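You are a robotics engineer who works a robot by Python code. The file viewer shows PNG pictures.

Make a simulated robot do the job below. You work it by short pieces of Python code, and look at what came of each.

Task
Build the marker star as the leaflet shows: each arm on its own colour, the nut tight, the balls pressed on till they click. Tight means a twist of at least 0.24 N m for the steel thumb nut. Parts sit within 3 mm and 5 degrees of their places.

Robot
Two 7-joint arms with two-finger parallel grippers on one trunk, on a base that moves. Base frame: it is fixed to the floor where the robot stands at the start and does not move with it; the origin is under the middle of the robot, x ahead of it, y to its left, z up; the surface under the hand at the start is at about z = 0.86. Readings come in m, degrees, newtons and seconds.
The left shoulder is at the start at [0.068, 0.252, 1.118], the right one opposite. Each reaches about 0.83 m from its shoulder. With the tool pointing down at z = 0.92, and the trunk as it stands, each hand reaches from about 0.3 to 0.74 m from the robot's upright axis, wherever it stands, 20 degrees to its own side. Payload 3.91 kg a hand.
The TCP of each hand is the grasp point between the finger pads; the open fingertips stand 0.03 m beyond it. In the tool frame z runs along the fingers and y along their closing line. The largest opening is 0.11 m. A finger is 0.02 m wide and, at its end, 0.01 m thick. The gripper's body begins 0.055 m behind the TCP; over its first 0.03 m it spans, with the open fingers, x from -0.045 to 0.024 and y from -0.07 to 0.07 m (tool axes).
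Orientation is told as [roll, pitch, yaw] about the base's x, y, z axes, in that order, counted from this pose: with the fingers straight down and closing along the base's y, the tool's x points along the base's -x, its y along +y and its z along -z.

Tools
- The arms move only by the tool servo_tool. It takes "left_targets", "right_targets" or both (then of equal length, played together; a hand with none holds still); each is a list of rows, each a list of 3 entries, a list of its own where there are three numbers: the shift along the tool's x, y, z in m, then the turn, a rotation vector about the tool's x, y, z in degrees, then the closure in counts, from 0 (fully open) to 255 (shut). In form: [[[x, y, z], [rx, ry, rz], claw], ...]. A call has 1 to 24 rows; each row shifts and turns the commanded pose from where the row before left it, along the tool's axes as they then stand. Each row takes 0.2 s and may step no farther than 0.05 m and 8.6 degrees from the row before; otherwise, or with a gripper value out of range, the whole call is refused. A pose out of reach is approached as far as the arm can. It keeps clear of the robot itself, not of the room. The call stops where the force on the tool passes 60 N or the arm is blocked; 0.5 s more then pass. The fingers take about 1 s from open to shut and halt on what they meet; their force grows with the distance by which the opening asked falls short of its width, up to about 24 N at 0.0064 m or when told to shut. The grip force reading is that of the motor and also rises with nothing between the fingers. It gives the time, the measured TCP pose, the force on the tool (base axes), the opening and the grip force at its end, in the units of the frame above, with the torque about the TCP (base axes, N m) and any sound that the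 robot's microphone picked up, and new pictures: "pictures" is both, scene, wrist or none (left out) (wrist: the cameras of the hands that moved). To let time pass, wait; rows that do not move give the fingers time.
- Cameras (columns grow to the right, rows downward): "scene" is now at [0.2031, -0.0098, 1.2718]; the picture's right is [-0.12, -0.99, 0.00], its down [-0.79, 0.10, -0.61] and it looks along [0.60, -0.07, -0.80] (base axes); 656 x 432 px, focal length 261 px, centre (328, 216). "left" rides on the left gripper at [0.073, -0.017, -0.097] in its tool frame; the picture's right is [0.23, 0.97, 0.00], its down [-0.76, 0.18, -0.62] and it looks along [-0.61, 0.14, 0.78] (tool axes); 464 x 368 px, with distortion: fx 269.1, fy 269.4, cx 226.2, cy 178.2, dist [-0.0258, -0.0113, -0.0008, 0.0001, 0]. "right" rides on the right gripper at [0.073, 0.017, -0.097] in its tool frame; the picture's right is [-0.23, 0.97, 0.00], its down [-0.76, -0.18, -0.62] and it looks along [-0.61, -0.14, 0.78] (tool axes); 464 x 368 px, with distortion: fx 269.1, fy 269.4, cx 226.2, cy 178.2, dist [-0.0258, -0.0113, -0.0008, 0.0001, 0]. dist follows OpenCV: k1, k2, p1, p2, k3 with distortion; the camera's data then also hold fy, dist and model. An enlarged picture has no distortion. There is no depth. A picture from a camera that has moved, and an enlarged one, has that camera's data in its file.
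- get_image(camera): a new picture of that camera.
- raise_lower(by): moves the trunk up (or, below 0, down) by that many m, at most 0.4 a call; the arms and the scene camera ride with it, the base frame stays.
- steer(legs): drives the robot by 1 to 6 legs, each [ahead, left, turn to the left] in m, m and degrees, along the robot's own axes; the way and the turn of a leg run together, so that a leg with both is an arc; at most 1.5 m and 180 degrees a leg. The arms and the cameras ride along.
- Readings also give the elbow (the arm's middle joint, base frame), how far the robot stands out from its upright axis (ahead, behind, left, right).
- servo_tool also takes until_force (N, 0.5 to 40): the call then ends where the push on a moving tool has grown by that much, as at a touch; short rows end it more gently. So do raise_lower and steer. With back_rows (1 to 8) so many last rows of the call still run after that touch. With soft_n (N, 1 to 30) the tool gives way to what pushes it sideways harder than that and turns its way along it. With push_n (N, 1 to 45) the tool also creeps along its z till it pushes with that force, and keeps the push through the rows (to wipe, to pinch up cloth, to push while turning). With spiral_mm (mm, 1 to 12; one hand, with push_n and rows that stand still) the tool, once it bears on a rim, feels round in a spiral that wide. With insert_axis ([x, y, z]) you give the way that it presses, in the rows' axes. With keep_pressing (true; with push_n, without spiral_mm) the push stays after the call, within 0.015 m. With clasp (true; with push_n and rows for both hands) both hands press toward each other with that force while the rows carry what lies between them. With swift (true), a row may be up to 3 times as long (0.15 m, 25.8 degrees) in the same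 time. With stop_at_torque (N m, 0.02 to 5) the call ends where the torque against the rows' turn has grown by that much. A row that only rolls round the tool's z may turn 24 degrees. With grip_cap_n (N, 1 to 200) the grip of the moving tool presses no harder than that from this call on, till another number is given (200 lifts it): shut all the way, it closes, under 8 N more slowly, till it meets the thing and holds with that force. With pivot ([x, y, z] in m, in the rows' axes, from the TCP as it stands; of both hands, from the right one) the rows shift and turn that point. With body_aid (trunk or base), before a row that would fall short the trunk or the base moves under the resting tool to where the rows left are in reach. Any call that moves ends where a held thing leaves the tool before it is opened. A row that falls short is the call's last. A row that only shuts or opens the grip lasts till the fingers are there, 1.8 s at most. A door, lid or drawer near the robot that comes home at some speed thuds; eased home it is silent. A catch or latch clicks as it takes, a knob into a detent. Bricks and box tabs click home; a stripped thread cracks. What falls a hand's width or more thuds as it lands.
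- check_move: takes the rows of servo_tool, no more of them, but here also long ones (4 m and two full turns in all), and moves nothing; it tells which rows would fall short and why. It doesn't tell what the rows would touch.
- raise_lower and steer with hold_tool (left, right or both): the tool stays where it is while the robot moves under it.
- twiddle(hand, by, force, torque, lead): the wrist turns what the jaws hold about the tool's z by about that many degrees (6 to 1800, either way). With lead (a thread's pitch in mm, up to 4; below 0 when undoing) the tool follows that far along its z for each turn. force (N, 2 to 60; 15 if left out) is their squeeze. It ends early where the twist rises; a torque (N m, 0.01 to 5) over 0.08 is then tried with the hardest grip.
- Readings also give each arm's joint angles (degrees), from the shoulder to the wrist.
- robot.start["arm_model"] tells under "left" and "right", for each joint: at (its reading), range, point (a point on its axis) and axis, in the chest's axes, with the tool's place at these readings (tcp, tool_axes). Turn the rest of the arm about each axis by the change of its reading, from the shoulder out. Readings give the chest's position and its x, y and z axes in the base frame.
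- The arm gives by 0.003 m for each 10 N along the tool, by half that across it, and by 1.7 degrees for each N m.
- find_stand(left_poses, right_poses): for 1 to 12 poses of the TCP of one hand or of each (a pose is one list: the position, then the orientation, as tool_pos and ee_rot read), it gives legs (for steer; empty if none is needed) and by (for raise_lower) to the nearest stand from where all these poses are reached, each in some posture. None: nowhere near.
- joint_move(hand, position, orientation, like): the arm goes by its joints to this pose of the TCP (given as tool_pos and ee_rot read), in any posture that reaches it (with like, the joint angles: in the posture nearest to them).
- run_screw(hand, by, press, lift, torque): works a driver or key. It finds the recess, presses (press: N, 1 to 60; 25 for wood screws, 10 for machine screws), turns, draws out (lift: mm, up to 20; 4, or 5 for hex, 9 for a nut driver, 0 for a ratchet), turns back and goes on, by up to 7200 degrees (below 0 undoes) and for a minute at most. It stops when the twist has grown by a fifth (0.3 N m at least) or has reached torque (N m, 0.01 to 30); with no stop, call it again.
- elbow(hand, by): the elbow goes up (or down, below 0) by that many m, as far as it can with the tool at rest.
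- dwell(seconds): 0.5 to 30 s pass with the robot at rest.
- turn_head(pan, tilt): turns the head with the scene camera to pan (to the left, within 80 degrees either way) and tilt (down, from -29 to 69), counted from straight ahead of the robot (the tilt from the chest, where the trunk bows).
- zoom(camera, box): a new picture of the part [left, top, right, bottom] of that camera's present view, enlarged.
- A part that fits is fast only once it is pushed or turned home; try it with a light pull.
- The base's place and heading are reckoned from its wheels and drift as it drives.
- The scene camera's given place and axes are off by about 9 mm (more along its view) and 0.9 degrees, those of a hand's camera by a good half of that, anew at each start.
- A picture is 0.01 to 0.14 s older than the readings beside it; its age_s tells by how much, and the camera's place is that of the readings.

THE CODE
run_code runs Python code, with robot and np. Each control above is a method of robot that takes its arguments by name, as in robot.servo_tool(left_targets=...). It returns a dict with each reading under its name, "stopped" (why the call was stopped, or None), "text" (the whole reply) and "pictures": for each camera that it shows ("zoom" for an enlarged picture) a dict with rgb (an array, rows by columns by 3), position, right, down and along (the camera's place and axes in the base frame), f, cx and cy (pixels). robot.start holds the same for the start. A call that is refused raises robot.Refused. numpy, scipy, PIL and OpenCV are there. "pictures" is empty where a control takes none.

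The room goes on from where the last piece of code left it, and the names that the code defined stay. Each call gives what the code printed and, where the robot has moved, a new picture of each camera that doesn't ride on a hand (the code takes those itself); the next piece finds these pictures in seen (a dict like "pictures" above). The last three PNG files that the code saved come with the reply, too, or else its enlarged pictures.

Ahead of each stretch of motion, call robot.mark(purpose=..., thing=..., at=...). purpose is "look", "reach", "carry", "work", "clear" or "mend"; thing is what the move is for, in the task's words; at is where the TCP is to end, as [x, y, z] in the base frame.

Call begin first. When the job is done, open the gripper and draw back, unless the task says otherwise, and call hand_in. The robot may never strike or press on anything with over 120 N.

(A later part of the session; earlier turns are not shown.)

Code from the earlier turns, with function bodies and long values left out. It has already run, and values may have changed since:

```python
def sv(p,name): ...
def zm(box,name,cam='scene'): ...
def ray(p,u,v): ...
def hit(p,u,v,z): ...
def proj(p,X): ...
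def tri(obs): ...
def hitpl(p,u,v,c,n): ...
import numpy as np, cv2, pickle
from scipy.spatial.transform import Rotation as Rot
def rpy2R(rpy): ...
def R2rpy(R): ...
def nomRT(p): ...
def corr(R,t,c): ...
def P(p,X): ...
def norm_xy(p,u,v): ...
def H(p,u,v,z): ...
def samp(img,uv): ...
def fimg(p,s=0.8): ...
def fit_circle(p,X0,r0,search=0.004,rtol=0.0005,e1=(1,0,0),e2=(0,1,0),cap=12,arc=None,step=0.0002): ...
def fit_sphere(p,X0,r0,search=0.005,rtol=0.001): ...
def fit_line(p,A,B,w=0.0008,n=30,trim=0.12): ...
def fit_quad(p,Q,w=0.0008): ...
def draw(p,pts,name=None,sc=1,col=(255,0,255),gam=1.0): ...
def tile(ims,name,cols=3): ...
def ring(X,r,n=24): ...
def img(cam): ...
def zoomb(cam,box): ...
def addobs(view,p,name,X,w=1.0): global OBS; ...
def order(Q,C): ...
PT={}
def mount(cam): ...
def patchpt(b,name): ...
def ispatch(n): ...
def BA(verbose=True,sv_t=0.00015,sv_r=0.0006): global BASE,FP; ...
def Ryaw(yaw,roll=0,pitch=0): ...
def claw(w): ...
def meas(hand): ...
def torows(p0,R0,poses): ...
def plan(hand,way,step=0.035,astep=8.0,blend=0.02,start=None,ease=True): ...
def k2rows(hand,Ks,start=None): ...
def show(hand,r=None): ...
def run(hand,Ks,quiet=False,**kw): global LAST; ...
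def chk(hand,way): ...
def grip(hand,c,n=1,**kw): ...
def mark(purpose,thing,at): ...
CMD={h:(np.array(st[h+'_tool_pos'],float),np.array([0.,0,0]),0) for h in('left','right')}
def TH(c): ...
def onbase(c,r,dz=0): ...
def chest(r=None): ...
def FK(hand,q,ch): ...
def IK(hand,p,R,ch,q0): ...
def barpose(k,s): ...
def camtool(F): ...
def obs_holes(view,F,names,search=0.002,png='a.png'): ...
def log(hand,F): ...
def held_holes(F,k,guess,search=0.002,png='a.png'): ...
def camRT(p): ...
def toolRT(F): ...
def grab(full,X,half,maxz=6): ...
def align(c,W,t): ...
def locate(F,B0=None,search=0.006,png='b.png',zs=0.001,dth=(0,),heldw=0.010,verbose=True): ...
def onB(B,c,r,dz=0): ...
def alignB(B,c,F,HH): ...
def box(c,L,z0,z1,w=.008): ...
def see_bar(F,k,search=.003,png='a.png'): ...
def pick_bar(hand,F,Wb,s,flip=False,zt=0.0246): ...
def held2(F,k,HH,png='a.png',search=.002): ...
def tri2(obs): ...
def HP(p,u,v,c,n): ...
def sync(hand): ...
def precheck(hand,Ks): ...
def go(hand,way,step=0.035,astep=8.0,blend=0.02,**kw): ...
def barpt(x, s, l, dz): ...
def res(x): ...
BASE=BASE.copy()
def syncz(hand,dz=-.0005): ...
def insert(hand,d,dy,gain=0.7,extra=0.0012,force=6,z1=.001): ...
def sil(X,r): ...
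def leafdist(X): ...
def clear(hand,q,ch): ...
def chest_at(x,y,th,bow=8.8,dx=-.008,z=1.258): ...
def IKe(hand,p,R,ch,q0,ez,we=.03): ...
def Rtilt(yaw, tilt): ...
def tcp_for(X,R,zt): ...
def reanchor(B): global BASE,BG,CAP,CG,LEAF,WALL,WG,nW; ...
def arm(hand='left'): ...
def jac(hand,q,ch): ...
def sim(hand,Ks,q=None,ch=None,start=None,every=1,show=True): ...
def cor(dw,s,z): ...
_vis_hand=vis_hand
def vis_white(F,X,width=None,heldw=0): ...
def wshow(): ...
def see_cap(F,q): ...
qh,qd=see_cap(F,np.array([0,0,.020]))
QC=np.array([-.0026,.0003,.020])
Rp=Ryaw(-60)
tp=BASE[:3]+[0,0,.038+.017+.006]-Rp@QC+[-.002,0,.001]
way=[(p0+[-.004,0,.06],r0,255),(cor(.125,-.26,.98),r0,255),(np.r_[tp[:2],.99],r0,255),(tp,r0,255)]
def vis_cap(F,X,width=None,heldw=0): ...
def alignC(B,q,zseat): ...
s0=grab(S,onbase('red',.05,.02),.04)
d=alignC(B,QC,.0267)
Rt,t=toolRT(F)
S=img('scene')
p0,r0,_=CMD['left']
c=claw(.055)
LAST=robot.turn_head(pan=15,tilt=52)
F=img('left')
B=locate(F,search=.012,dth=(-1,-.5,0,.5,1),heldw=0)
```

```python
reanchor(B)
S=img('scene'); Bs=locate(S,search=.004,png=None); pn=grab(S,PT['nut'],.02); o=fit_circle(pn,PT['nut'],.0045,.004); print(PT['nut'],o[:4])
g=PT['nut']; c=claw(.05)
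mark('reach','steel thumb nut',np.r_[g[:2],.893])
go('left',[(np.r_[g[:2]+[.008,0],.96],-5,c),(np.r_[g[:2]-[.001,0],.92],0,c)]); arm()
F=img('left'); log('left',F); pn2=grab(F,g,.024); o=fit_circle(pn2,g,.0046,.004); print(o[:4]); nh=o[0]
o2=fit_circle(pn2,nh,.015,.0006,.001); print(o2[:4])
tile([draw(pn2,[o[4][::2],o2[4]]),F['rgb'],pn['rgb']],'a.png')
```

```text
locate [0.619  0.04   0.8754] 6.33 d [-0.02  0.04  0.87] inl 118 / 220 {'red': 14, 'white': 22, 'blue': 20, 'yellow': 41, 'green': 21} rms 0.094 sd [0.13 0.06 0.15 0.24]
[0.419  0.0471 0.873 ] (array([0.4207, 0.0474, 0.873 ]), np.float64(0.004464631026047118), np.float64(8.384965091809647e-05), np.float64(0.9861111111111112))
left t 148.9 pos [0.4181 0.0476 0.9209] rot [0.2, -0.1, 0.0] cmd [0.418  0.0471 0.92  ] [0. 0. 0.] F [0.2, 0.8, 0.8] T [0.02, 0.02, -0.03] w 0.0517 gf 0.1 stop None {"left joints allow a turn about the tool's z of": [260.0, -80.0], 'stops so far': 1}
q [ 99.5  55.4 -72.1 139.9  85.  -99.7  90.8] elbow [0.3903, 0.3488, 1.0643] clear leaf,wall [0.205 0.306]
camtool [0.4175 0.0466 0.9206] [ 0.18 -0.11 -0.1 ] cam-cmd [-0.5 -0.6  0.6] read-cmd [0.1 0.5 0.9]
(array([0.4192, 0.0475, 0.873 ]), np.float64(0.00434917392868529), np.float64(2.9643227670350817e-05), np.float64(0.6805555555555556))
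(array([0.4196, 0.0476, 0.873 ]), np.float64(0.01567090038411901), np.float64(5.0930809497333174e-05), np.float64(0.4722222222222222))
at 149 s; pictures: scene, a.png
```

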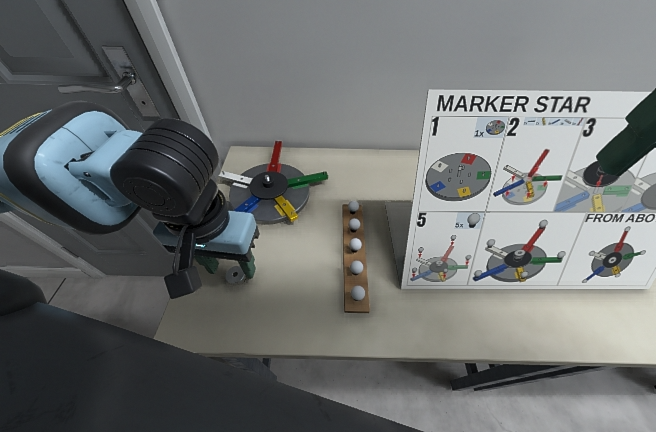

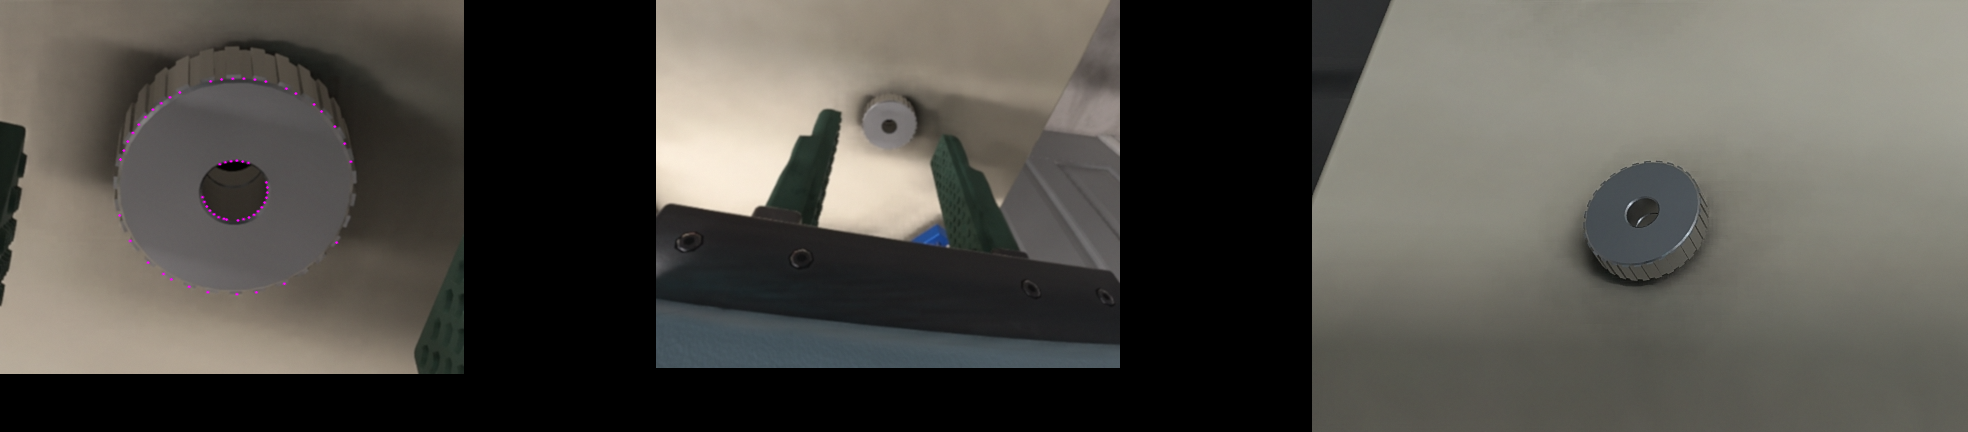

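```python
for zb_ in(.857,.8585,.860): print(zb_,np.linalg.norm((H(pn2,234,46,zb_)-o2[0])[:2]))
Rt,t=toolRT(F); p0,r0,c=CMD['left']; tg=p0+(np.r_[(nh[:2]+o2[0][:2])/2,.8925]-t)
run('left',plan('left',[(tg+[0,0,.014],r0,c),(tg,r0,c)],step=.012)+[np.r_[tg,r0,255]])
F=img('left'); log('left',F)
def see_nut(F,q):
    Rt,t=toolRT(F); X=t+Rt@q; pc=grab(F,X,.02); kw=dict(e1=Rt[:,0],e2=Rt[:,1])
    o=fit_circle(pc,X,.0046,.003,**kw); q1=Rt.T@(o[0]-t); print('hole',(q1*1e3).round(2),np.round(o[1:4],4))
    o3=fit_circle(pc,o[0],.0153,.0006,.0003,**kw); q2=Rt.T@(o3[0]-t); print('rim',(q2*1e3).round(2),np.round(o3[1:4],4))
    return q1,q2,draw(pc,[o[4][::2],o3[4]],gam=.7)
Rt,t=toolRT(F); zq=t[2]-.8727; qn,qr,im1=see_nut(F,np.array([0,0,zq]))
assert .028<LAST['left_grip_width']<.034
yN=45; tp=BASE[:3]+[0,0,.038+.014+.005]-Ryaw(yN)@qn
p0,r0,_=CMD['left']
mark('carry','steel thumb nut',tp-[0,0,.01])
go('left',[(p0+[0.003,0,.065],r0+[0,0,3],255),(np.r_[tp[:2],.98],yN,255),(tp,yN,255)],step=.03); arm()
F=img('left'); log('left',F); qn,qr,im2=see_nut(F,qn); B=locate(F,heldw=.018); d=alignC(B,qn,.052)
S=img('scene'); Rt,t=toolRT(F); Bs=locate(S,search=.004,png=None); ps=grab(S,Bs[:3]+[0,0,.04],.02); X=t+Rt@qn+Bs[:3]-B[:3]
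tile([im1,im2,draw(ps,[ring(X,.016),ring(X-[0,0,.014],.016),ring(Bs[:3]+[0,0,.0267],.012)],sc=2)[245:619,424:888]],'a.png')
```

```text
0.857 0.013566171718348426
0.8585 0.014146221813070783
0.86 0.014726383506888163
left t 150.6 pos [0.4207 0.0498 0.8914] rot [0.2, 0.0, -0.1] cmd [0.4199 0.0481 0.8919] [0. 0. 0.] F [-0.4, -0.5, 0.4] T [0.02, 0.01, 0.0] w 0.0304 gf 23.9 stop None {"left joints allow a turn about the tool's z of": [260.0, -80.0], 'stops so far': 1}
camtool [0.4195 0.0492 0.8922] [ 0.09 -0.14 -0.09] cam-cmd [-0.4  1.1  0.3] read-cmd [ 0.8  1.7 -0.5]
hole [-0.43  0.3  19.51] [0.0047 0.     0.8889]
rim [-0.48  0.32 19.51] [0.0152 0.     0.6528]
left t 153.3 pos [0.6173 0.0393 0.9505] rot [0.1, -0.2, 45.1] cmd [0.6189 0.0394 0.951 ] [ 0.  0. 45.] F [1.0, -0.6, -0.1] T [0.02, 0.04, -0.01] w 0.0304 gf 23.7 stop None {"left joints allow a turn about the tool's z of": [270.0, -60.0], 'stops so far': 1}
q [ 109.6   42.6  -74.8   95.9   84.6 -100.2  105.7] elbow [0.4411, 0.2894, 1.0931] clear leaf,wall [0.152 0.12 ]
camtool [0.6183 0.0392 0.9511] [ 0.04 -0.25 45.22] cam-cmd [-0.6 -0.2  0.1] read-cmd [-1.6 -0.1 -0.5]
hole [-0.09  0.18 19.51] [0.0044 0.     0.7917]
rim [-0.58  0.22 19.51] [0.0153 0.0001 0.4583]
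locate [0.6198 0.042  0.8743] 6.5 d [ 0.79  2.12 -0.21] inl 112 / 122 {'red': 18, 'blue': 40, 'yellow': 16, 'green': 38} rms 0.072 sd [0.02 0.02 0.05 0.23]
shift [ 1.51  2.54 -5.34] [ 0.04 -0.25 45.22]
locate [0.6175 0.0391 0.8775] 6.08 d [-1.51 -0.83  2.99] inl 99 / 220 {'red': 12, 'white': 13, 'blue': 22, 'yellow': 42, 'green': 10} rms 0.098 sd [0.15 0.06 0.16 0.31]
at 153 s; pictures: scene, b.png, a.png
```

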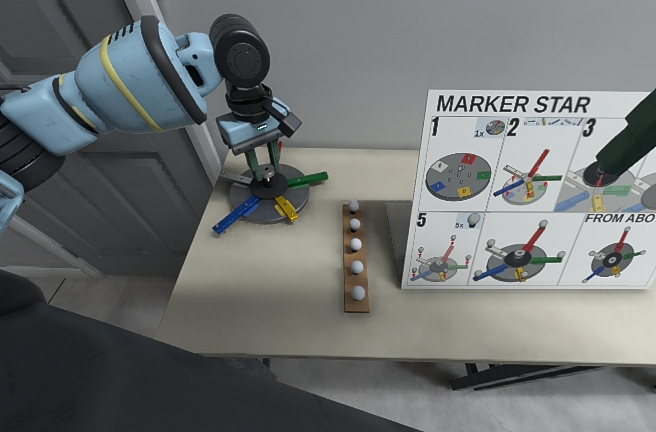

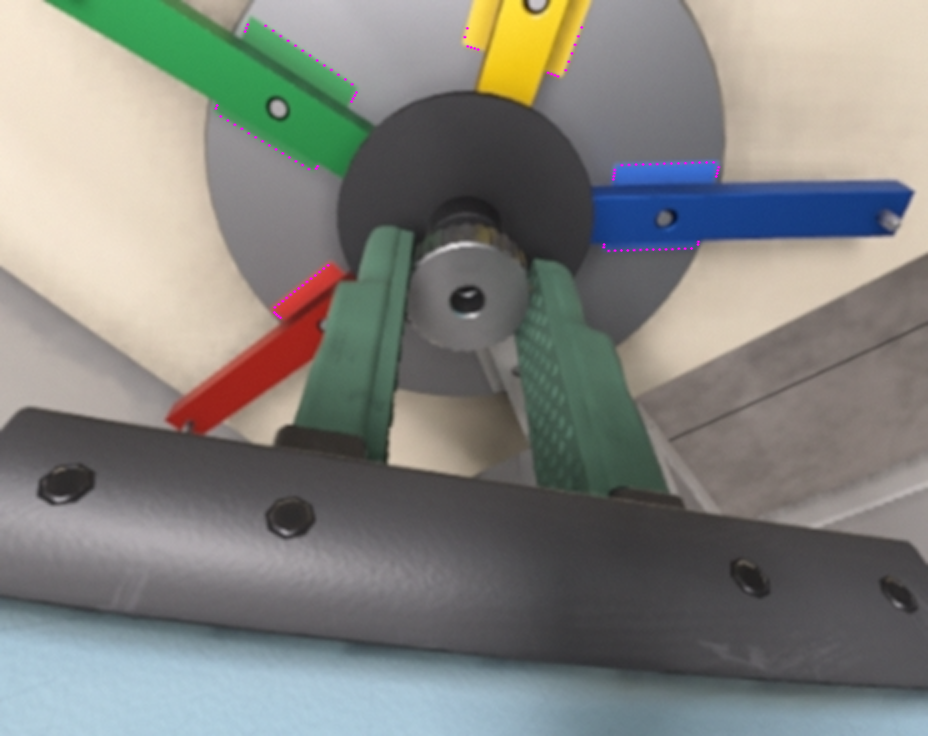

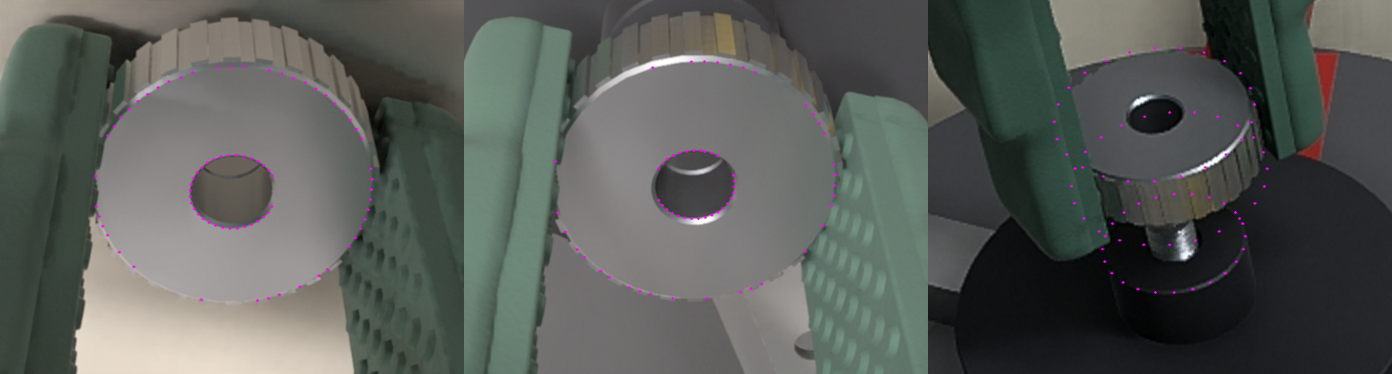

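```python
QN=np.array([-.0005,.00027,.0195]); d=alignC(B,QN,.052)
p0,r0,_=CMD['left']
go('left',[(p0+d+[0,0,.0018],r0,255)],step=0.003)
F=img('left'); log('left',F); B=locate(F,B,search=.003,heldw=.018,png=None); d=alignC(B,QN,.052)
if np.linalg.norm(d[:2])<.0015:
    r=insert('left',d-[0,0,.008],0,gain=.7,z1=.0007,force=4,extra=0)
    F=img('left'); log('left',F); B=locate(F,B,search=.003,heldw=.018); d=alignC(B,QN,.052)
qn,qr,im2=see_nut(F,QN); S=img('scene'); ps=grab(S,BASE[:3]+[0,0,.04],.02); tile([im2,draw(ps,[],sc=2)[245:619,424:888]],'a.png')
```

```text
shift [ 1.29  2.18 -5.35] [ 0.04 -0.25 45.22]
left t 154.1 pos [0.6189 0.0419 0.9479] rot [0.0, -0.1, 45.1] cmd [0.6202 0.0416 0.9475] [ 0.  0. 45.] F [-0.2, 0.7, -0.2] T [-0.01, 0.02, 0.0] w 0.0304 gf 24.2 stop None {"left joints allow a turn about the tool's z of": [270.0, -70.0], 'stops so far': 1}
camtool [0.6203 0.0424 0.9483] [ 0.06 -0.13 45.15] cam-cmd [0.1 0.8 0.8] read-cmd [-1.3  0.3  0.4]
locate [0.6194 0.0425 0.8746] 6.47 d [0.38 2.61 0.11] inl 110 / 121 {'red': 18, 'blue': 40, 'yellow': 16, 'green': 36} rms 0.067 sd [0.02 0.02 0.05 0.22]
shift [-1.1  -0.42 -2.18] [ 0.06 -0.13 45.15]
left t 155.8 pos [0.6191 0.0419 0.9416] rot [0.1, -0.1, 45.1] cmd [0.6194 0.0413 0.9373] [ 0.  0. 45.] F [-0.2, 1.7, 0.3] T [0.02, 0.08, 0.0] w 0.0304 gf 23.9 stop stopped in row 5 (left hand): the force on the tool changed by as much as was asked; the commanded pose now lies on the row's line, as far along as the tool got {"left joints allow a turn about the tool's z of": [270.0, -70.0], 'stops so far': 1, 'stopped in row 5 (left hand)': "the force on the tool changed by as much as was asked; the commanded pose now lies on the row's line, as far along as the tool got"}
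camtool [0.6187 0.0412 0.9426] [ 0.13 -0.19 45.01] cam-cmd [-0.8 -0.1  1.5] read-cmd [-0.3  0.6  0.5]
locate [0.6187 0.0413 0.8759] 6.35 d [-0.3   1.39  1.42] inl 116 / 127 {'red': 18, 'blue': 40, 'yellow': 18, 'green': 40} rms 0.071 sd [0.02 0.02 0.05 0.22]
shift [-0.12 -0.53  4.83] [ 0.13 -0.19 45.01]
hole [-0.44  0.29 19.5 ] [0.0048 0.     0.6944]
rim [-0.66  0.45 19.5 ] [0.0154 0.     0.3611]
at 156 s; pictures: scene, b.png, a.png
```

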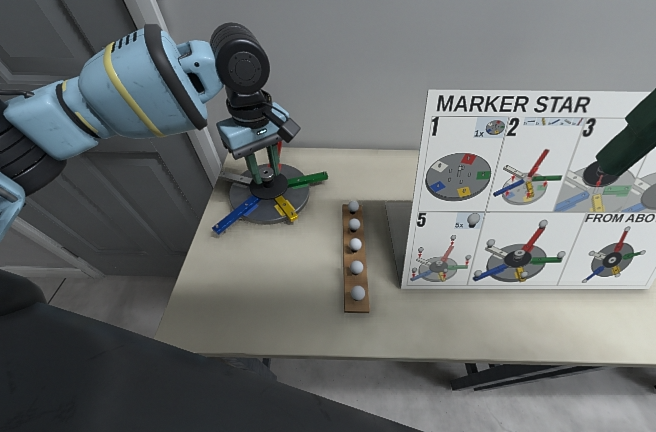

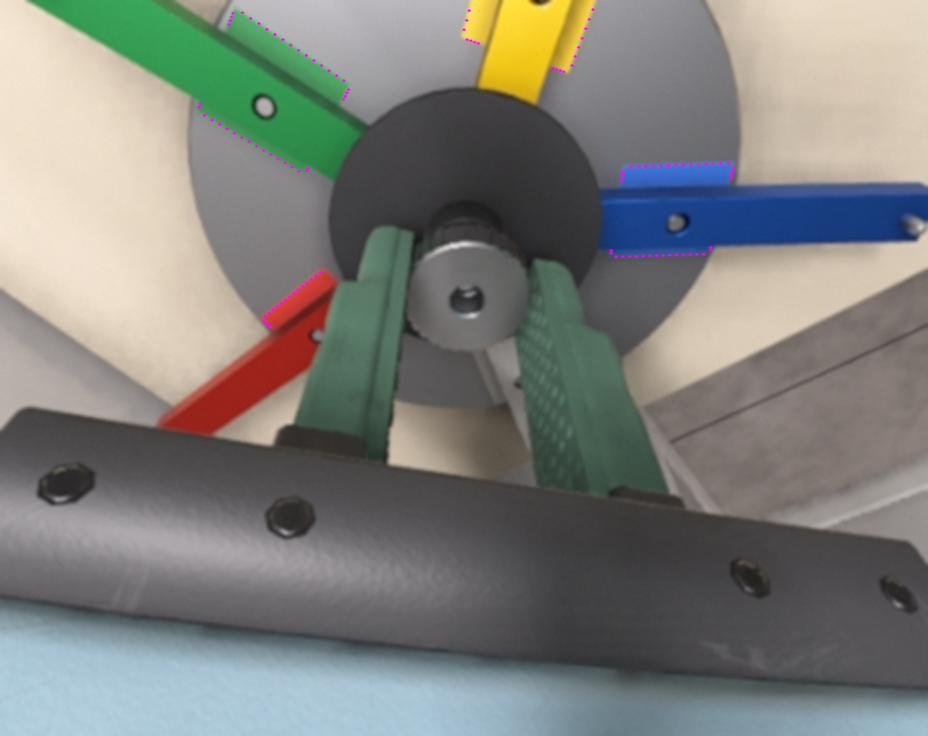

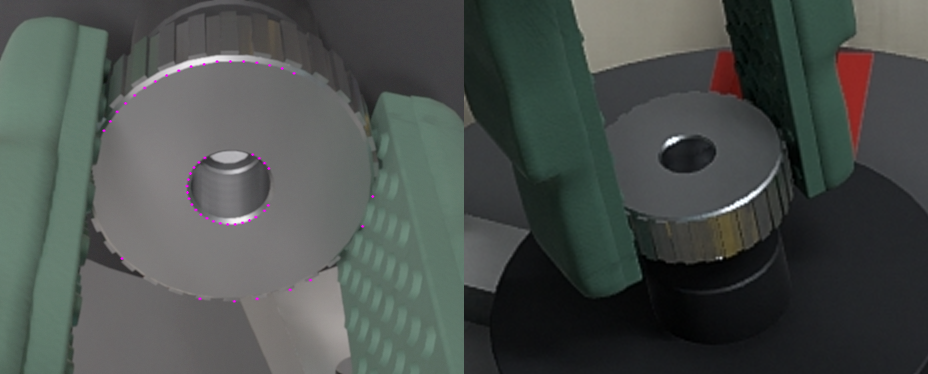

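```python
p0,r0,_=CMD['left']
mark('work','steel thumb nut',p0-[0,0,.006])
Ks=[np.r_[p0,r0-[0,0,a],255] for a in np.cumsum([0,8,16]+[22]*9+[12,6])]
print(precheck('left',Ks))
r=run('left',Ks,push_n=4,stop_at_torque=0.2); print(r['text'][-400:]); syncz('left')
F=img('left'); log('left',F); B=locate(F,B,search=.004,heldw=.018); qn,qr,im2=see_nut(F,QN); d=alignC(B,QN,.0407)
S=img('scene'); ps=grab(S,BASE[:3]+[0,0,.04],.02); tile([im2,draw(ps,[],sc=2)[245:619,424:888]],'a.png')
```

```text
every row is in reach
left t 159.4 pos [0.6183 0.0418 0.9389] rot [0.1, -0.3, 165.1] cmd [0.6194 0.0413 0.9411] [   0.    0. -195.] F [-5.3, 1.0, 4.7] T [0.02, 0.03, 0.0] w 0.0304 gf 24.5 stop None {"left joints allow a turn about the tool's z of": [30.0, -310.0], 'stops so far': 1}
[0.2826, -0.6087, 1.2374]
left joints allow a turn about the tool's z of: [30.0, -310.0]
trunk travel left (down, up): [-0.386, 0.129]
robot x, y, heading: [0.0461, -0.1141, -8.8]
stands out: [0.642, 0.297, 0.532, 0.529]
chest position: [0.096, -0.1219, 1.1307]
chest axes: [[0.8727, -0.1316, -0.4702], [0.1493, 0.9888, 0.0002], [0.4649, -0.0704, 0.8826]]
head pan, tilt: [15.1, 51.9]
stops so far: 1
camtool [0.6165 0.0405 0.9404] [  0.07  -0.44 164.98] cam-cmd [-2.9 -0.8  2. ] read-cmd [-1.1  0.5  0.5]
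locate [0.6161 0.0405 0.8746] 6.16 d [-2.92  0.55  0.13] inl 85 / 104 {'red': 12, 'white': 35, 'green': 38} rms 0.062 sd [0.03 0.03 0.07 0.28]
hole [-0.28  0.21 19.5 ] [0.0043 0.     0.7917]
rim [-0.52  0.29 19.5 ] [0.0151 0.     0.6389]
shift [ 0.25  0.11 -5.57] [  0.07  -0.44 164.98]
at 159 s; pictures: scene, b.png, a.png
```

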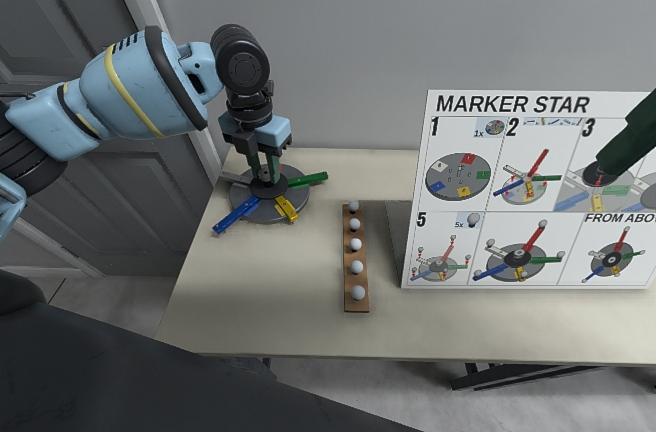

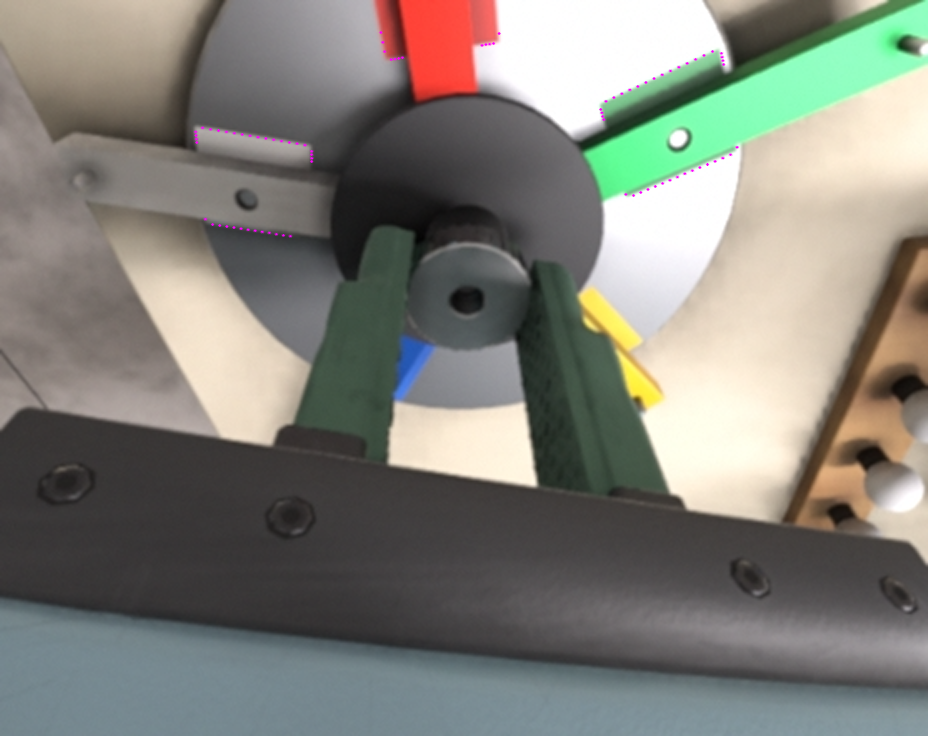

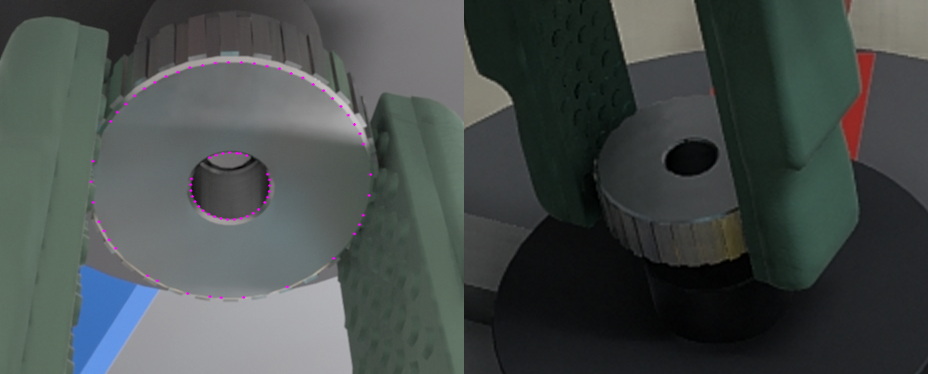

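```python
p0,r0,_=CMD['left']; c=claw(.041); p1=p0+[-.0007,.0004,.001]
Ks=[np.r_[p0,r0,c]]+[np.r_[p1,r0+[0,0,a],c] for a in np.cumsum([10]+[23]*7+[16,8])]
run('left',Ks)
F=img('left'); log('left',F); B=locate(F,BASE,search=.004,heldw=.018,png=None); Rt,t=toolRT(F); print('axis in tool',(Rt.T@(B[:3]+[0,0,.0463]-t)*1e3).round(2))
LAST=robot.twiddle(hand='left',by=1800,force=15,torque=0.34,lead=1.25); print(LAST['text'])
F=img('left'); B=locate(F,B,search=.004,dth=(-2,-1,0,1),heldw=.018)
S=img('scene'); ps=grab(S,BASE[:3]+[0,0,.04],.02); tile([grab(F,B[:3]+[0,0,.04],.02)['rgb'],draw(ps,[],sc=2)[245:619,424:888]],'a.png')
```

```text
left t 162.4 pos [0.6186 0.0417 0.9398] rot [0.2, 0.2, 0.1] cmd [0.6187 0.0417 0.9394] [0. 0. 0.] F [0.4, 0.7, -0.3] T [-0.01, -0.05, 0.01] w 0.041 gf 0.0 stop None {"left joints allow a turn about the tool's z of": [230.0, -110.0], 'stops so far': 1}
camtool [0.6185 0.0413 0.9401] [ 0.3  -0.03  0.17] cam-cmd [-0.2 -0.4  0.7] read-cmd [-0.1  0.   0.4]
locate [0.6193 0.0408 0.8744] 6.42 d [ 0.32  0.87 -0.11] inl 99 / 106 {'white': 19, 'blue': 30, 'yellow': 21, 'green': 29} rms 0.054 sd [0.03 0.02 0.05 0.25]
axis in tool [-0.81 -0.63 19.44]
time: 220.1
left_tool_pos: [0.6194, 0.0415, 0.9343]
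left_ee_rot: [0.0, 0.7, -38.8]
left_force: [1.1, -0.1, 0.1]
left_mean force: [0.07, 0.13, 0.29]
left_wrist_torque: [0.0, 0.0, -0.04]
left_grip_width: 0.0467
left_gripper_force: 0.0
left_joint angles: [89.6, 34.7, -47.5, 95.3, 67.2, -116.1, 16.4]
left_elbow: [0.4342, 0.255, 1.0028]
right_tool_pos: [0.4009, -0.3641, 1.1917]
right_ee_rot: [0.2, -0.3, -8.6]
right_force: [-1.0, 0.5, -0.2]
right_mean force: [0.09, -0.01, 0.08]
right_wrist_torque: [0.01, 0.05, 0.01]
right_grip_width: 0.1098
right_gripper_force: 0.0
right_joint angles: [141.6, 42.6, -70.3, 110.5, -58.7, 114.8, -101.7]
right_elbow: [0.2796, -0.6106, 1.2356]
trunk travel left (down, up): [-0.386, 0.128]
robot x, y, heading: [0.0461, -0.1142, -8.8]
stands out: [0.595, 0.296, 0.504, 0.529]
chest position: [0.0971, -0.122, 1.1319]
chest axes: [[0.8724, -0.1318, -0.4706], [0.1493, 0.9888, 0.0], [0.4654, -0.0703, 0.8823]]
head pan, tilt: [15.1, 51.9]
stops so far: 1
fingers rolled: 1294.0
strokes: 10
stopped: the twist at the wrist rose to the torque asked for
locate [0.6196 0.0407 0.8741] 6.4 d [ 0.63  0.76 -0.42] inl 103 / 122 {'red': 13, 'white': 36, 'blue': 17, 'yellow': 37} rms 0.076 sd [0.03 0.02 0.06 0.23]
at 220 s; pictures: scene, b.png, a.png
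```

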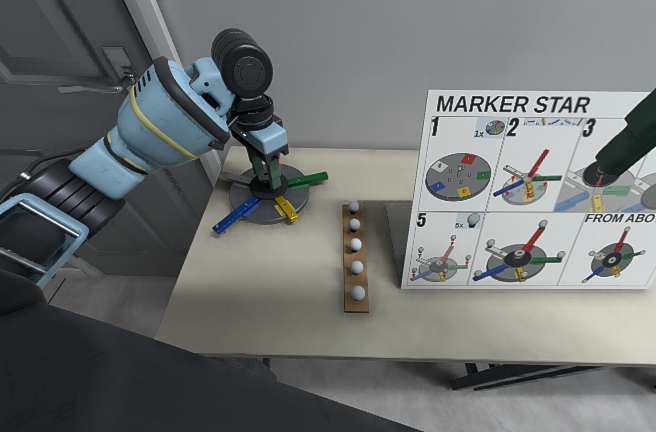

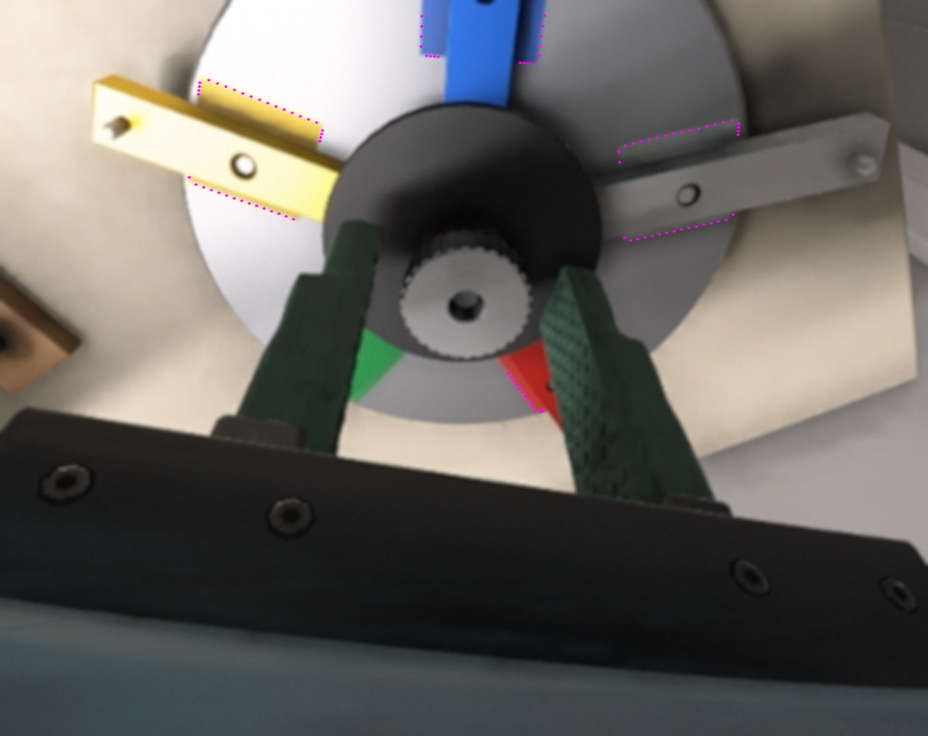

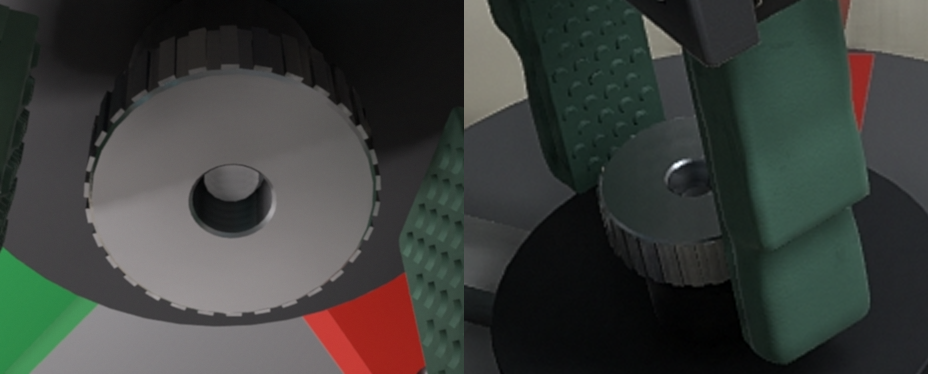

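```python
pnz=grab(F,B[:3]+[0,0,.04],.02)
for h in(.040,.042,.044):
    o=fit_circle(pnz,B[:3]+[0,0,h],.0048,.002,.0001); print(h,((o[0]-B[:3])*1e3).round(2),np.round(o[1:4],4))
CMD['left']=(CMD['left'][0],CMD['left'][1],claw(.0467)); sync('left'); p0,r0,c=CMD['left']
grip('left',255,grip_cap_n=200)
r=run('left',[np.r_[p0,r0-[0,0,a],255] for a in np.arange(1,17)*.5],stop_at_torque=0.33); print(r['text'][:260])
```

```text
0.04 [ 1.68 -0.81 40.  ] [0.0047 0.     0.6667]
0.042 [ 0.5  -0.31 42.  ] [0.0047 0.     0.6667]
0.044 [-0.7   0.28 44.  ] [0.0047 0.     0.6944]
left t 221.1 pos [0.6194 0.0414 0.9343] rot [0.0, 0.7, -38.8] cmd [0.6194 0.0415 0.9343] [  0.    0.7 -38.8] F [-0.5, 1.1, 0.6] T [-0.02, 0.0, 0.01] w 0.0297 gf 24.4 stop None {'left_mean force': [-0.21, 0.28, -0.23], 'right_mean force': [-0.24, 0.14, -0.05], "left joints allow a turn about the tool's z of": [190.0, -150.0], 'stops so far': 1}
left t 222.4 pos [0.6194 0.0414 0.9343] rot [-0.1, 0.9, -39.7] cmd [0.6194 0.0415 0.9343] [  0.    0.7 -46.8] F [-0.2, -0.1, 1.4] T [-0.03, -0.08, -0.08] w 0.0297 gf 23.5 stop stopped in row 4 (left hand): the torque grew by the amount asked; the commanded pose is now the measured one {"left joints allow a turn about the tool's z of": [190.0, -150.0], 'stops so far': 1, 'stopped in row 4 (left hand)': 'the torque grew by the amount asked; the commanded pose is now the measured one'}
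time: 222.4
left_tool_pos: [0.6194, 0.0414, 0.9343]
left_ee_rot: [-0.1, 0.9, -39.7]
left_force: [-0.2, -0.1, 1.4]
left_wrist_torque: [-0.03, -0.08, -0.08]
left_grip_width: 0.0297
left_gripper_force: 23.5
left_joint angles: [93.0, 36.9, -52.8, 95.3, 71.0, -112.
at 222 s; pictures: scene, 596_zoom.png
```

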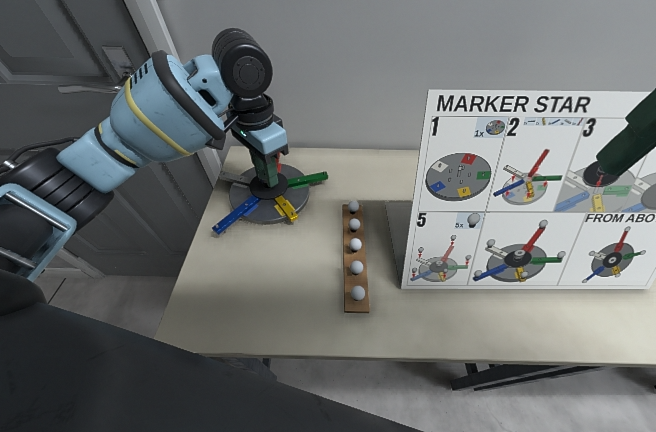

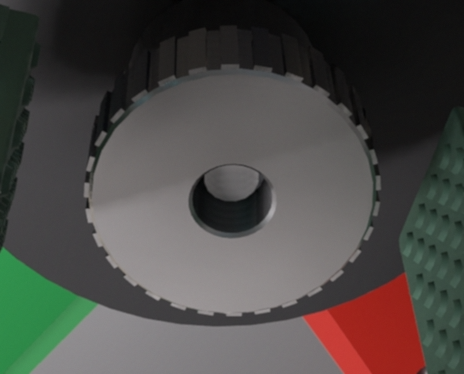

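```python
sync('left'); p0,r0,_=CMD['left']; c=claw(.044); cB=claw(.034)
mark('clear','steel thumb nut',p0+[0,0,.045])
run('left',[np.r_[p0,r0,c]]+[np.r_[p0+[0,0,z],0,0,r0[2],c] for z in(.008,.025,.04,.045)],quiet=True)
mark('reach','first ball',PT['ball0']+[0,0,.02])
LAST=robot.elbow(hand='left',by=0.09); arm()
S=img('scene'); Bs=locate(S,search=.004,png=None,zs=.0002)
for i in range(5):
    X=PT[f'ball{i}']; p=grab(S,X,.02); o=fit_sphere(p,X,.011,.004,.0003); print(i,X,((o[0]-X)*1e3).round(1),np.round(o[1:4],4))
F=img('left'); B=locate(F,B,search=.004,heldw=0,png=None); FTOP=(F,B)
RP={'yellow':.095,'white':.108,'green':.121,'blue':.134,'red':.147}
tile([draw(grab(S,onB(Bs,k,RP[k],.015),.01),[onB(Bs,k,RP[k],.0097),onB(Bs,k,RP[k],.0197)],sc=3)[648-150:648+150,984-150:984+150] for k in RP],'c.png',5)
g=PT['ball0']; yB=-88
go('left',[(np.r_[g[:2]+[.004,.004],.975],yB,cB),(np.r_[g[:2]+[0,-.0005],.942],yB,cB)],blend=.015); arm()
F=img('left'); log('left',F)
def see_ball(F,X,search=.005):
    p=grab(F,X,.022); o=fit_sphere(p,X,.011,search,.0003); c=camRT(F)[1]; X2=c+(o[0]-c)*(X[2]-c[2])/(o[0][2]-c[2])
    print('ball',X2,((X2-X)*1e3).round(1),'r',(o[1]*np.linalg.norm(X2-c)/np.linalg.norm(o[0]-c)).round(5),np.round(o[2:4],4)); return X2,p,o
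Xb,p,o=see_ball(F,g); tile([draw(p,[o[4],ring(Xb-[0,0,.019],.0055)]),F['rgb']],'a.png')
```

```text
q [126.1  43.6 -93.2  95.   96.  -91.8  20.8] elbow [0.4385, 0.2915, 1.1585] clear leaf,wall [0.187 0.114]
locate [0.619  0.0399 0.8754] 6.31 d [-0.02 -0.01  0.89] inl 114 / 220 {'red': 17, 'white': 16, 'blue': 21, 'yellow': 41, 'green': 19} rms 0.09 sd [0.13 0.06 0.16 0.25]
0 [ 0.4074 -0.1576  0.8869] [1.2 0.5 0.4] [0.0109 0.0001 1.    ]
1 [ 0.4511 -0.153   0.887 ] [1.1 0.3 0.5] [0.0109 0.0001 0.9444]
2 [ 0.4948 -0.1485  0.887 ] [1.  0.3 0.6] [0.0109 0.0001 0.9028]
3 [ 0.5382 -0.144   0.8872] [1.  0.1 0.7] [0.0109 0.0001 0.9167]
4 [ 0.5818 -0.1395  0.8873] [ 0.9 -0.   0.7] [0.0109 0.0001 0.7639]
locate [0.6188 0.0402 0.8744] 6.36 d [-0.25  0.28 -0.11] inl 130 / 138 {'red': 21, 'white': 40, 'blue': 12, 'yellow': 40, 'green': 17} rms 0.07 sd [0.02 0.02 0.06 0.21]
left t 227.8 pos [ 0.4061 -0.1565  0.9424] rot [0.1, -0.1, -87.9] cmd [ 0.4074 -0.1581  0.942 ] [  0.   0. -88.] F [-0.3, 0.1, -0.6] T [0.02, 0.05, -0.02] w 0.0337 gf 0.0 stop None {"left joints allow a turn about the tool's z of": [190.0, -150.0], 'stops so far': 1}
q [122.8  16.2 -92.6 118.3  93.3 -86.9  22.6] elbow [0.4854, 0.1383, 1.1491] clear leaf,wall [0.05  0.235]
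camtool [ 0.4065 -0.1579  0.9428] [  0.21   0.06 -87.76] cam-cmd [-0.9  0.2  0.8] read-cmd [-1.3  1.6  0.4]
ball [ 0.4071 -0.1591  0.8869] [-0.3 -1.6  0. ] r 0.01099 [0.     0.9861]
at 228 s; pictures: scene, c.png, a.png
```

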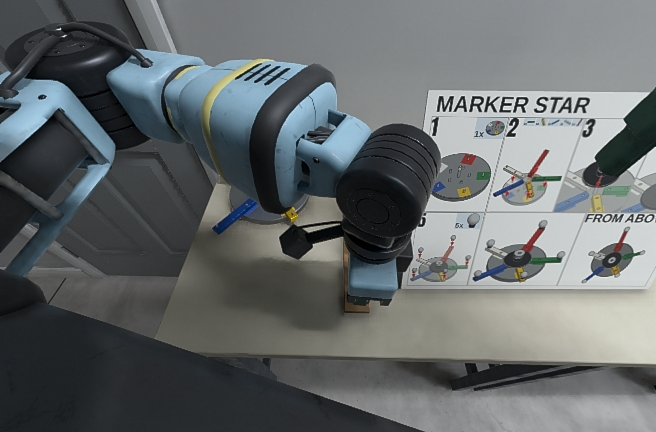

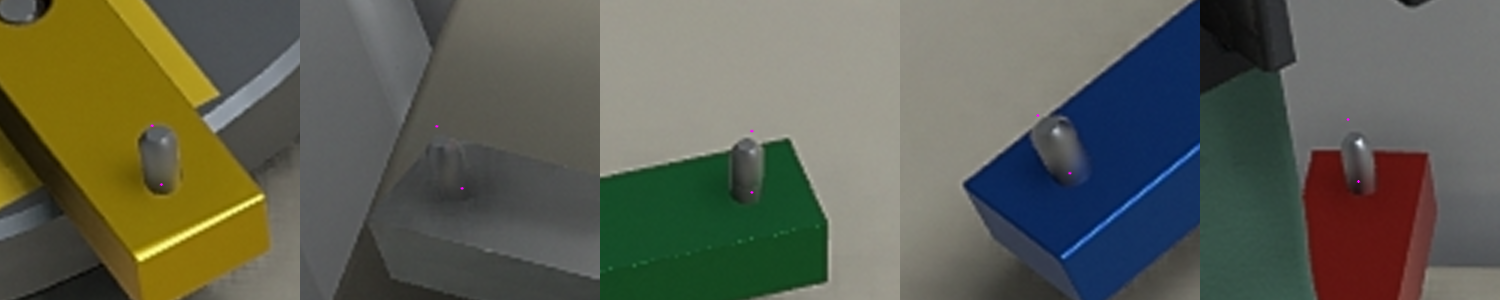

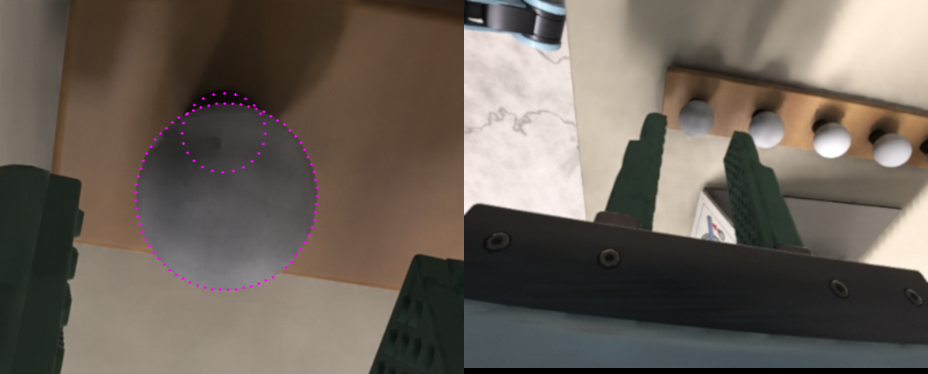

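```python
def ball3d(F,X,search=.004):
    p=grab(F,X,.02); o=fit_sphere(p,X,.011,search,.0003); c=camRT(F)[1]; return c+(o[0]-c)*.011/o[1],p,o
def pick_ball(F,Xb,zt=.020):
    Rt,t=toolRT(F); p0,r0,c=CMD['left']; tg=p0+(Xb-Rt[:,2]*zt-t); print('corr',((tg-p0)*1e3).round(1))
    run('left',plan('left',[(tg+[0,0,.02],r0,c),(tg,r0,c)],step=.012,blend=.006)+[np.r_[tg,r0,c],np.r_[tg,r0,255]])
def held_ball(F,q=np.array([0,0,.020])):
    Rt,t=toolRT(F); X,p,o=ball3d(F,t+Rt@q,.003); q=Rt.T@(X-t); print('held ball',(q*1e3).round(2),np.round(o[2:4],4))
    return q,draw(p,[o[4][::2],ring(X-[0,0,.019],.0055)],gam=.7)
pick_ball(F,Xb)
F=img('left'); log('left',F); q,im1=held_ball(F)
p0,r0,_=CMD['left']
mark('carry','ball for the yellow arm',onbase('yellow',RP['yellow'],.049))
run('left',[np.r_[p0+[0,0,z],r0,255] for z in(.002,.006,.012,.02,.026)])
F=img('left'); q,im2=held_ball(F,q); tile([im1,im2,F['rgb']],'a.png')
```

```text
corr [  0.6  -1.3 -35.9]
left t 229.5 pos [ 0.4074 -0.1596  0.9064] rot [0.2, 0.0, -87.8] cmd [ 0.408  -0.1593  0.9061] [  0.   0. -88.] F [-0.5, 0.4, 0.1] T [0.06, -0.01, -0.02] w 0.0202 gf 24.1 stop None {'left_mean force': [0.04, 0.19, 0.06], 'right_mean force': [0.61, -0.03, 0.23], "left joints allow a turn about the tool's z of": [190.0, -150.0], 'stops so far': 1}
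camtool [ 0.4081 -0.1606  0.9065] [  0.19  -0.13 -87.73] cam-cmd [ 0.1 -1.2  0.4] read-cmd [-0.6 -0.3  0.3]
held ball [ 1.24  0.26 19.47] [0.     0.7361]
left t 230.9 pos [ 0.407  -0.1601  0.9321] rot [0.3, 0.0, -87.9] cmd [ 0.408  -0.1593  0.9321] [  0.   0. -88.] F [0.4, 0.9, -0.6] T [-0.04, 0.04, 0.0] w 0.0202 gf 23.5 stop None {"left joints allow a turn about the tool's z of": [190.0, -150.0], 'stops so far': 1}
held ball [ 1.26  0.28 19.43] [0.     0.6528]
at 231 s; pictures: scene, a.png
```

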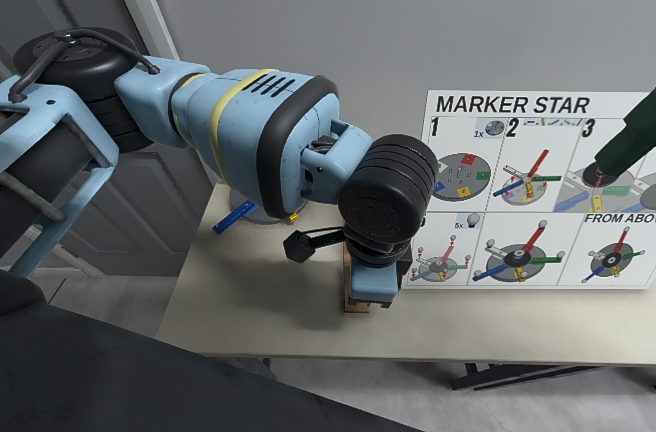

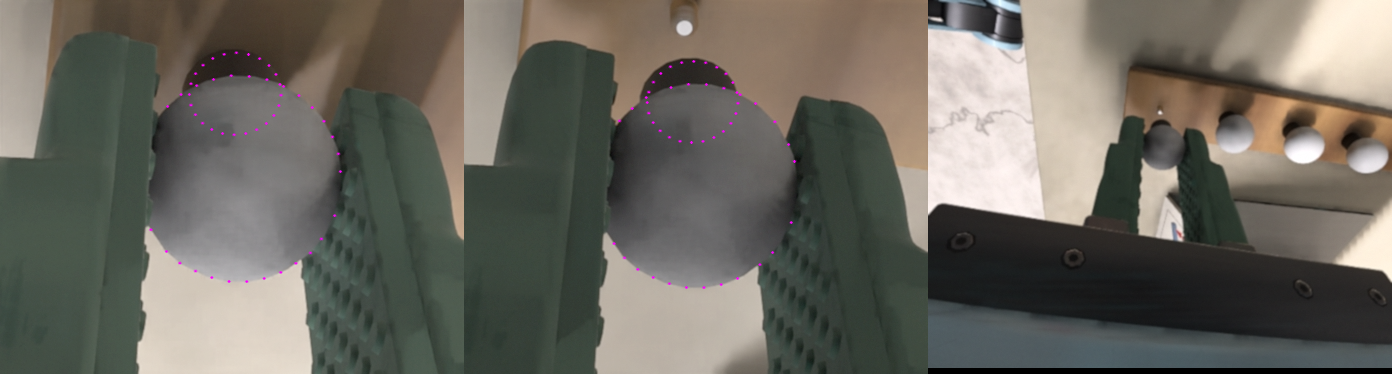

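```python
PH=.0187
def pin_view(F,B,k,guess=None):
    X=onB(B,k,RP[k],PH) if guess is None else guess; p=grab(F,X,.008); o=fit_circle(p,X,.0012,.0022,.0002,step=.00015); print('pin',((o[0]-X)*1e3).round(2),np.round(o[1:4],4))
    u,v=P(p,o[0])[0].astype(int); im=draw(p,[o[4][::4],ring(o[0]-[0,0,.009],.002,16)],sc=2,gam=.75); v0=int(np.clip(2*v-187,0,374)); u0=int(np.clip(2*u-232,0,464))
    return o[0],im[v0:v0+374,u0:u0+464]
def toB(B,X): return Rot.from_rotvec([0,0,-B[3]]).apply(X-B[:3])
def frB(B,x): return B[:3]+Rot.from_rotvec([0,0,B[3]]).apply(x)
def alignP(F,pin,q):
    Rt,t=toolRT(F); d=pin+[0,0,.010]-(t+Rt@q); print('to seat',(d*1e3).round(2),R2rpy(Rt).round(2)); return d
k='yellow'; yw=-115; tp=onbase(k,RP[k],.0557)-Ryaw(yw)@q
p0,r0,_=CMD['left']
go('left',[(p0+[0.004,.012,.025],r0,255),(tp+[-.004,-.004,.018],yw,255),(tp,yw,255)],step=.03,blend=.012); arm()
F=img('left'); log('left',F); q,im2=held_ball(F,q); B=locate(F,heldw=.012); pin,im1=pin_view(F,B,k); d=alignP(F,pin,q); PINB=toB(B,pin); tile([im1,im2],'a.png')
```

```text
left t 233.1 pos [ 0.5485 -0.0224  0.9493] rot [0.4, 0.0, -114.6] cmd [ 0.5481 -0.0252  0.9496] [   0.    0. -115.] F [-0.4, -0.4, -0.7] T [0.0, -0.01, 0.02] w 0.0202 gf 23.6 stop None {"left joints allow a turn about the tool's z of": [130.0, -210.0], 'stops so far': 1}
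q [121.1  39.6 -91.2 108.8  92.2 -89.8 -36.8] elbow [0.4511, 0.2702, 1.1383] clear leaf,wall [0.14 0.17]
camtool [ 0.5485 -0.0222  0.9506] [   0.28    0.05 -114.62] cam-cmd [0.4 3.  1. ] read-cmd [ 0.4  2.8 -0.3]
held ball [ 1.19  0.27 19.52] [0.     0.6944]
locate [0.6186 0.0404 0.8745] 6.33 d [-0.43  0.45 -0.02] inl 65 / 68 {'yellow': 23, 'green': 42} rms 0.055 sd [0.06 0.03 0.09 0.62]
pin [0.39 0.03 0.  ] [0.0011 0.     0.875 ]
to seat [ -0.61  -2.36 -27.92] [   0.28    0.05 -114.62]
at 233 s; pictures: scene, b.png, a.png
```

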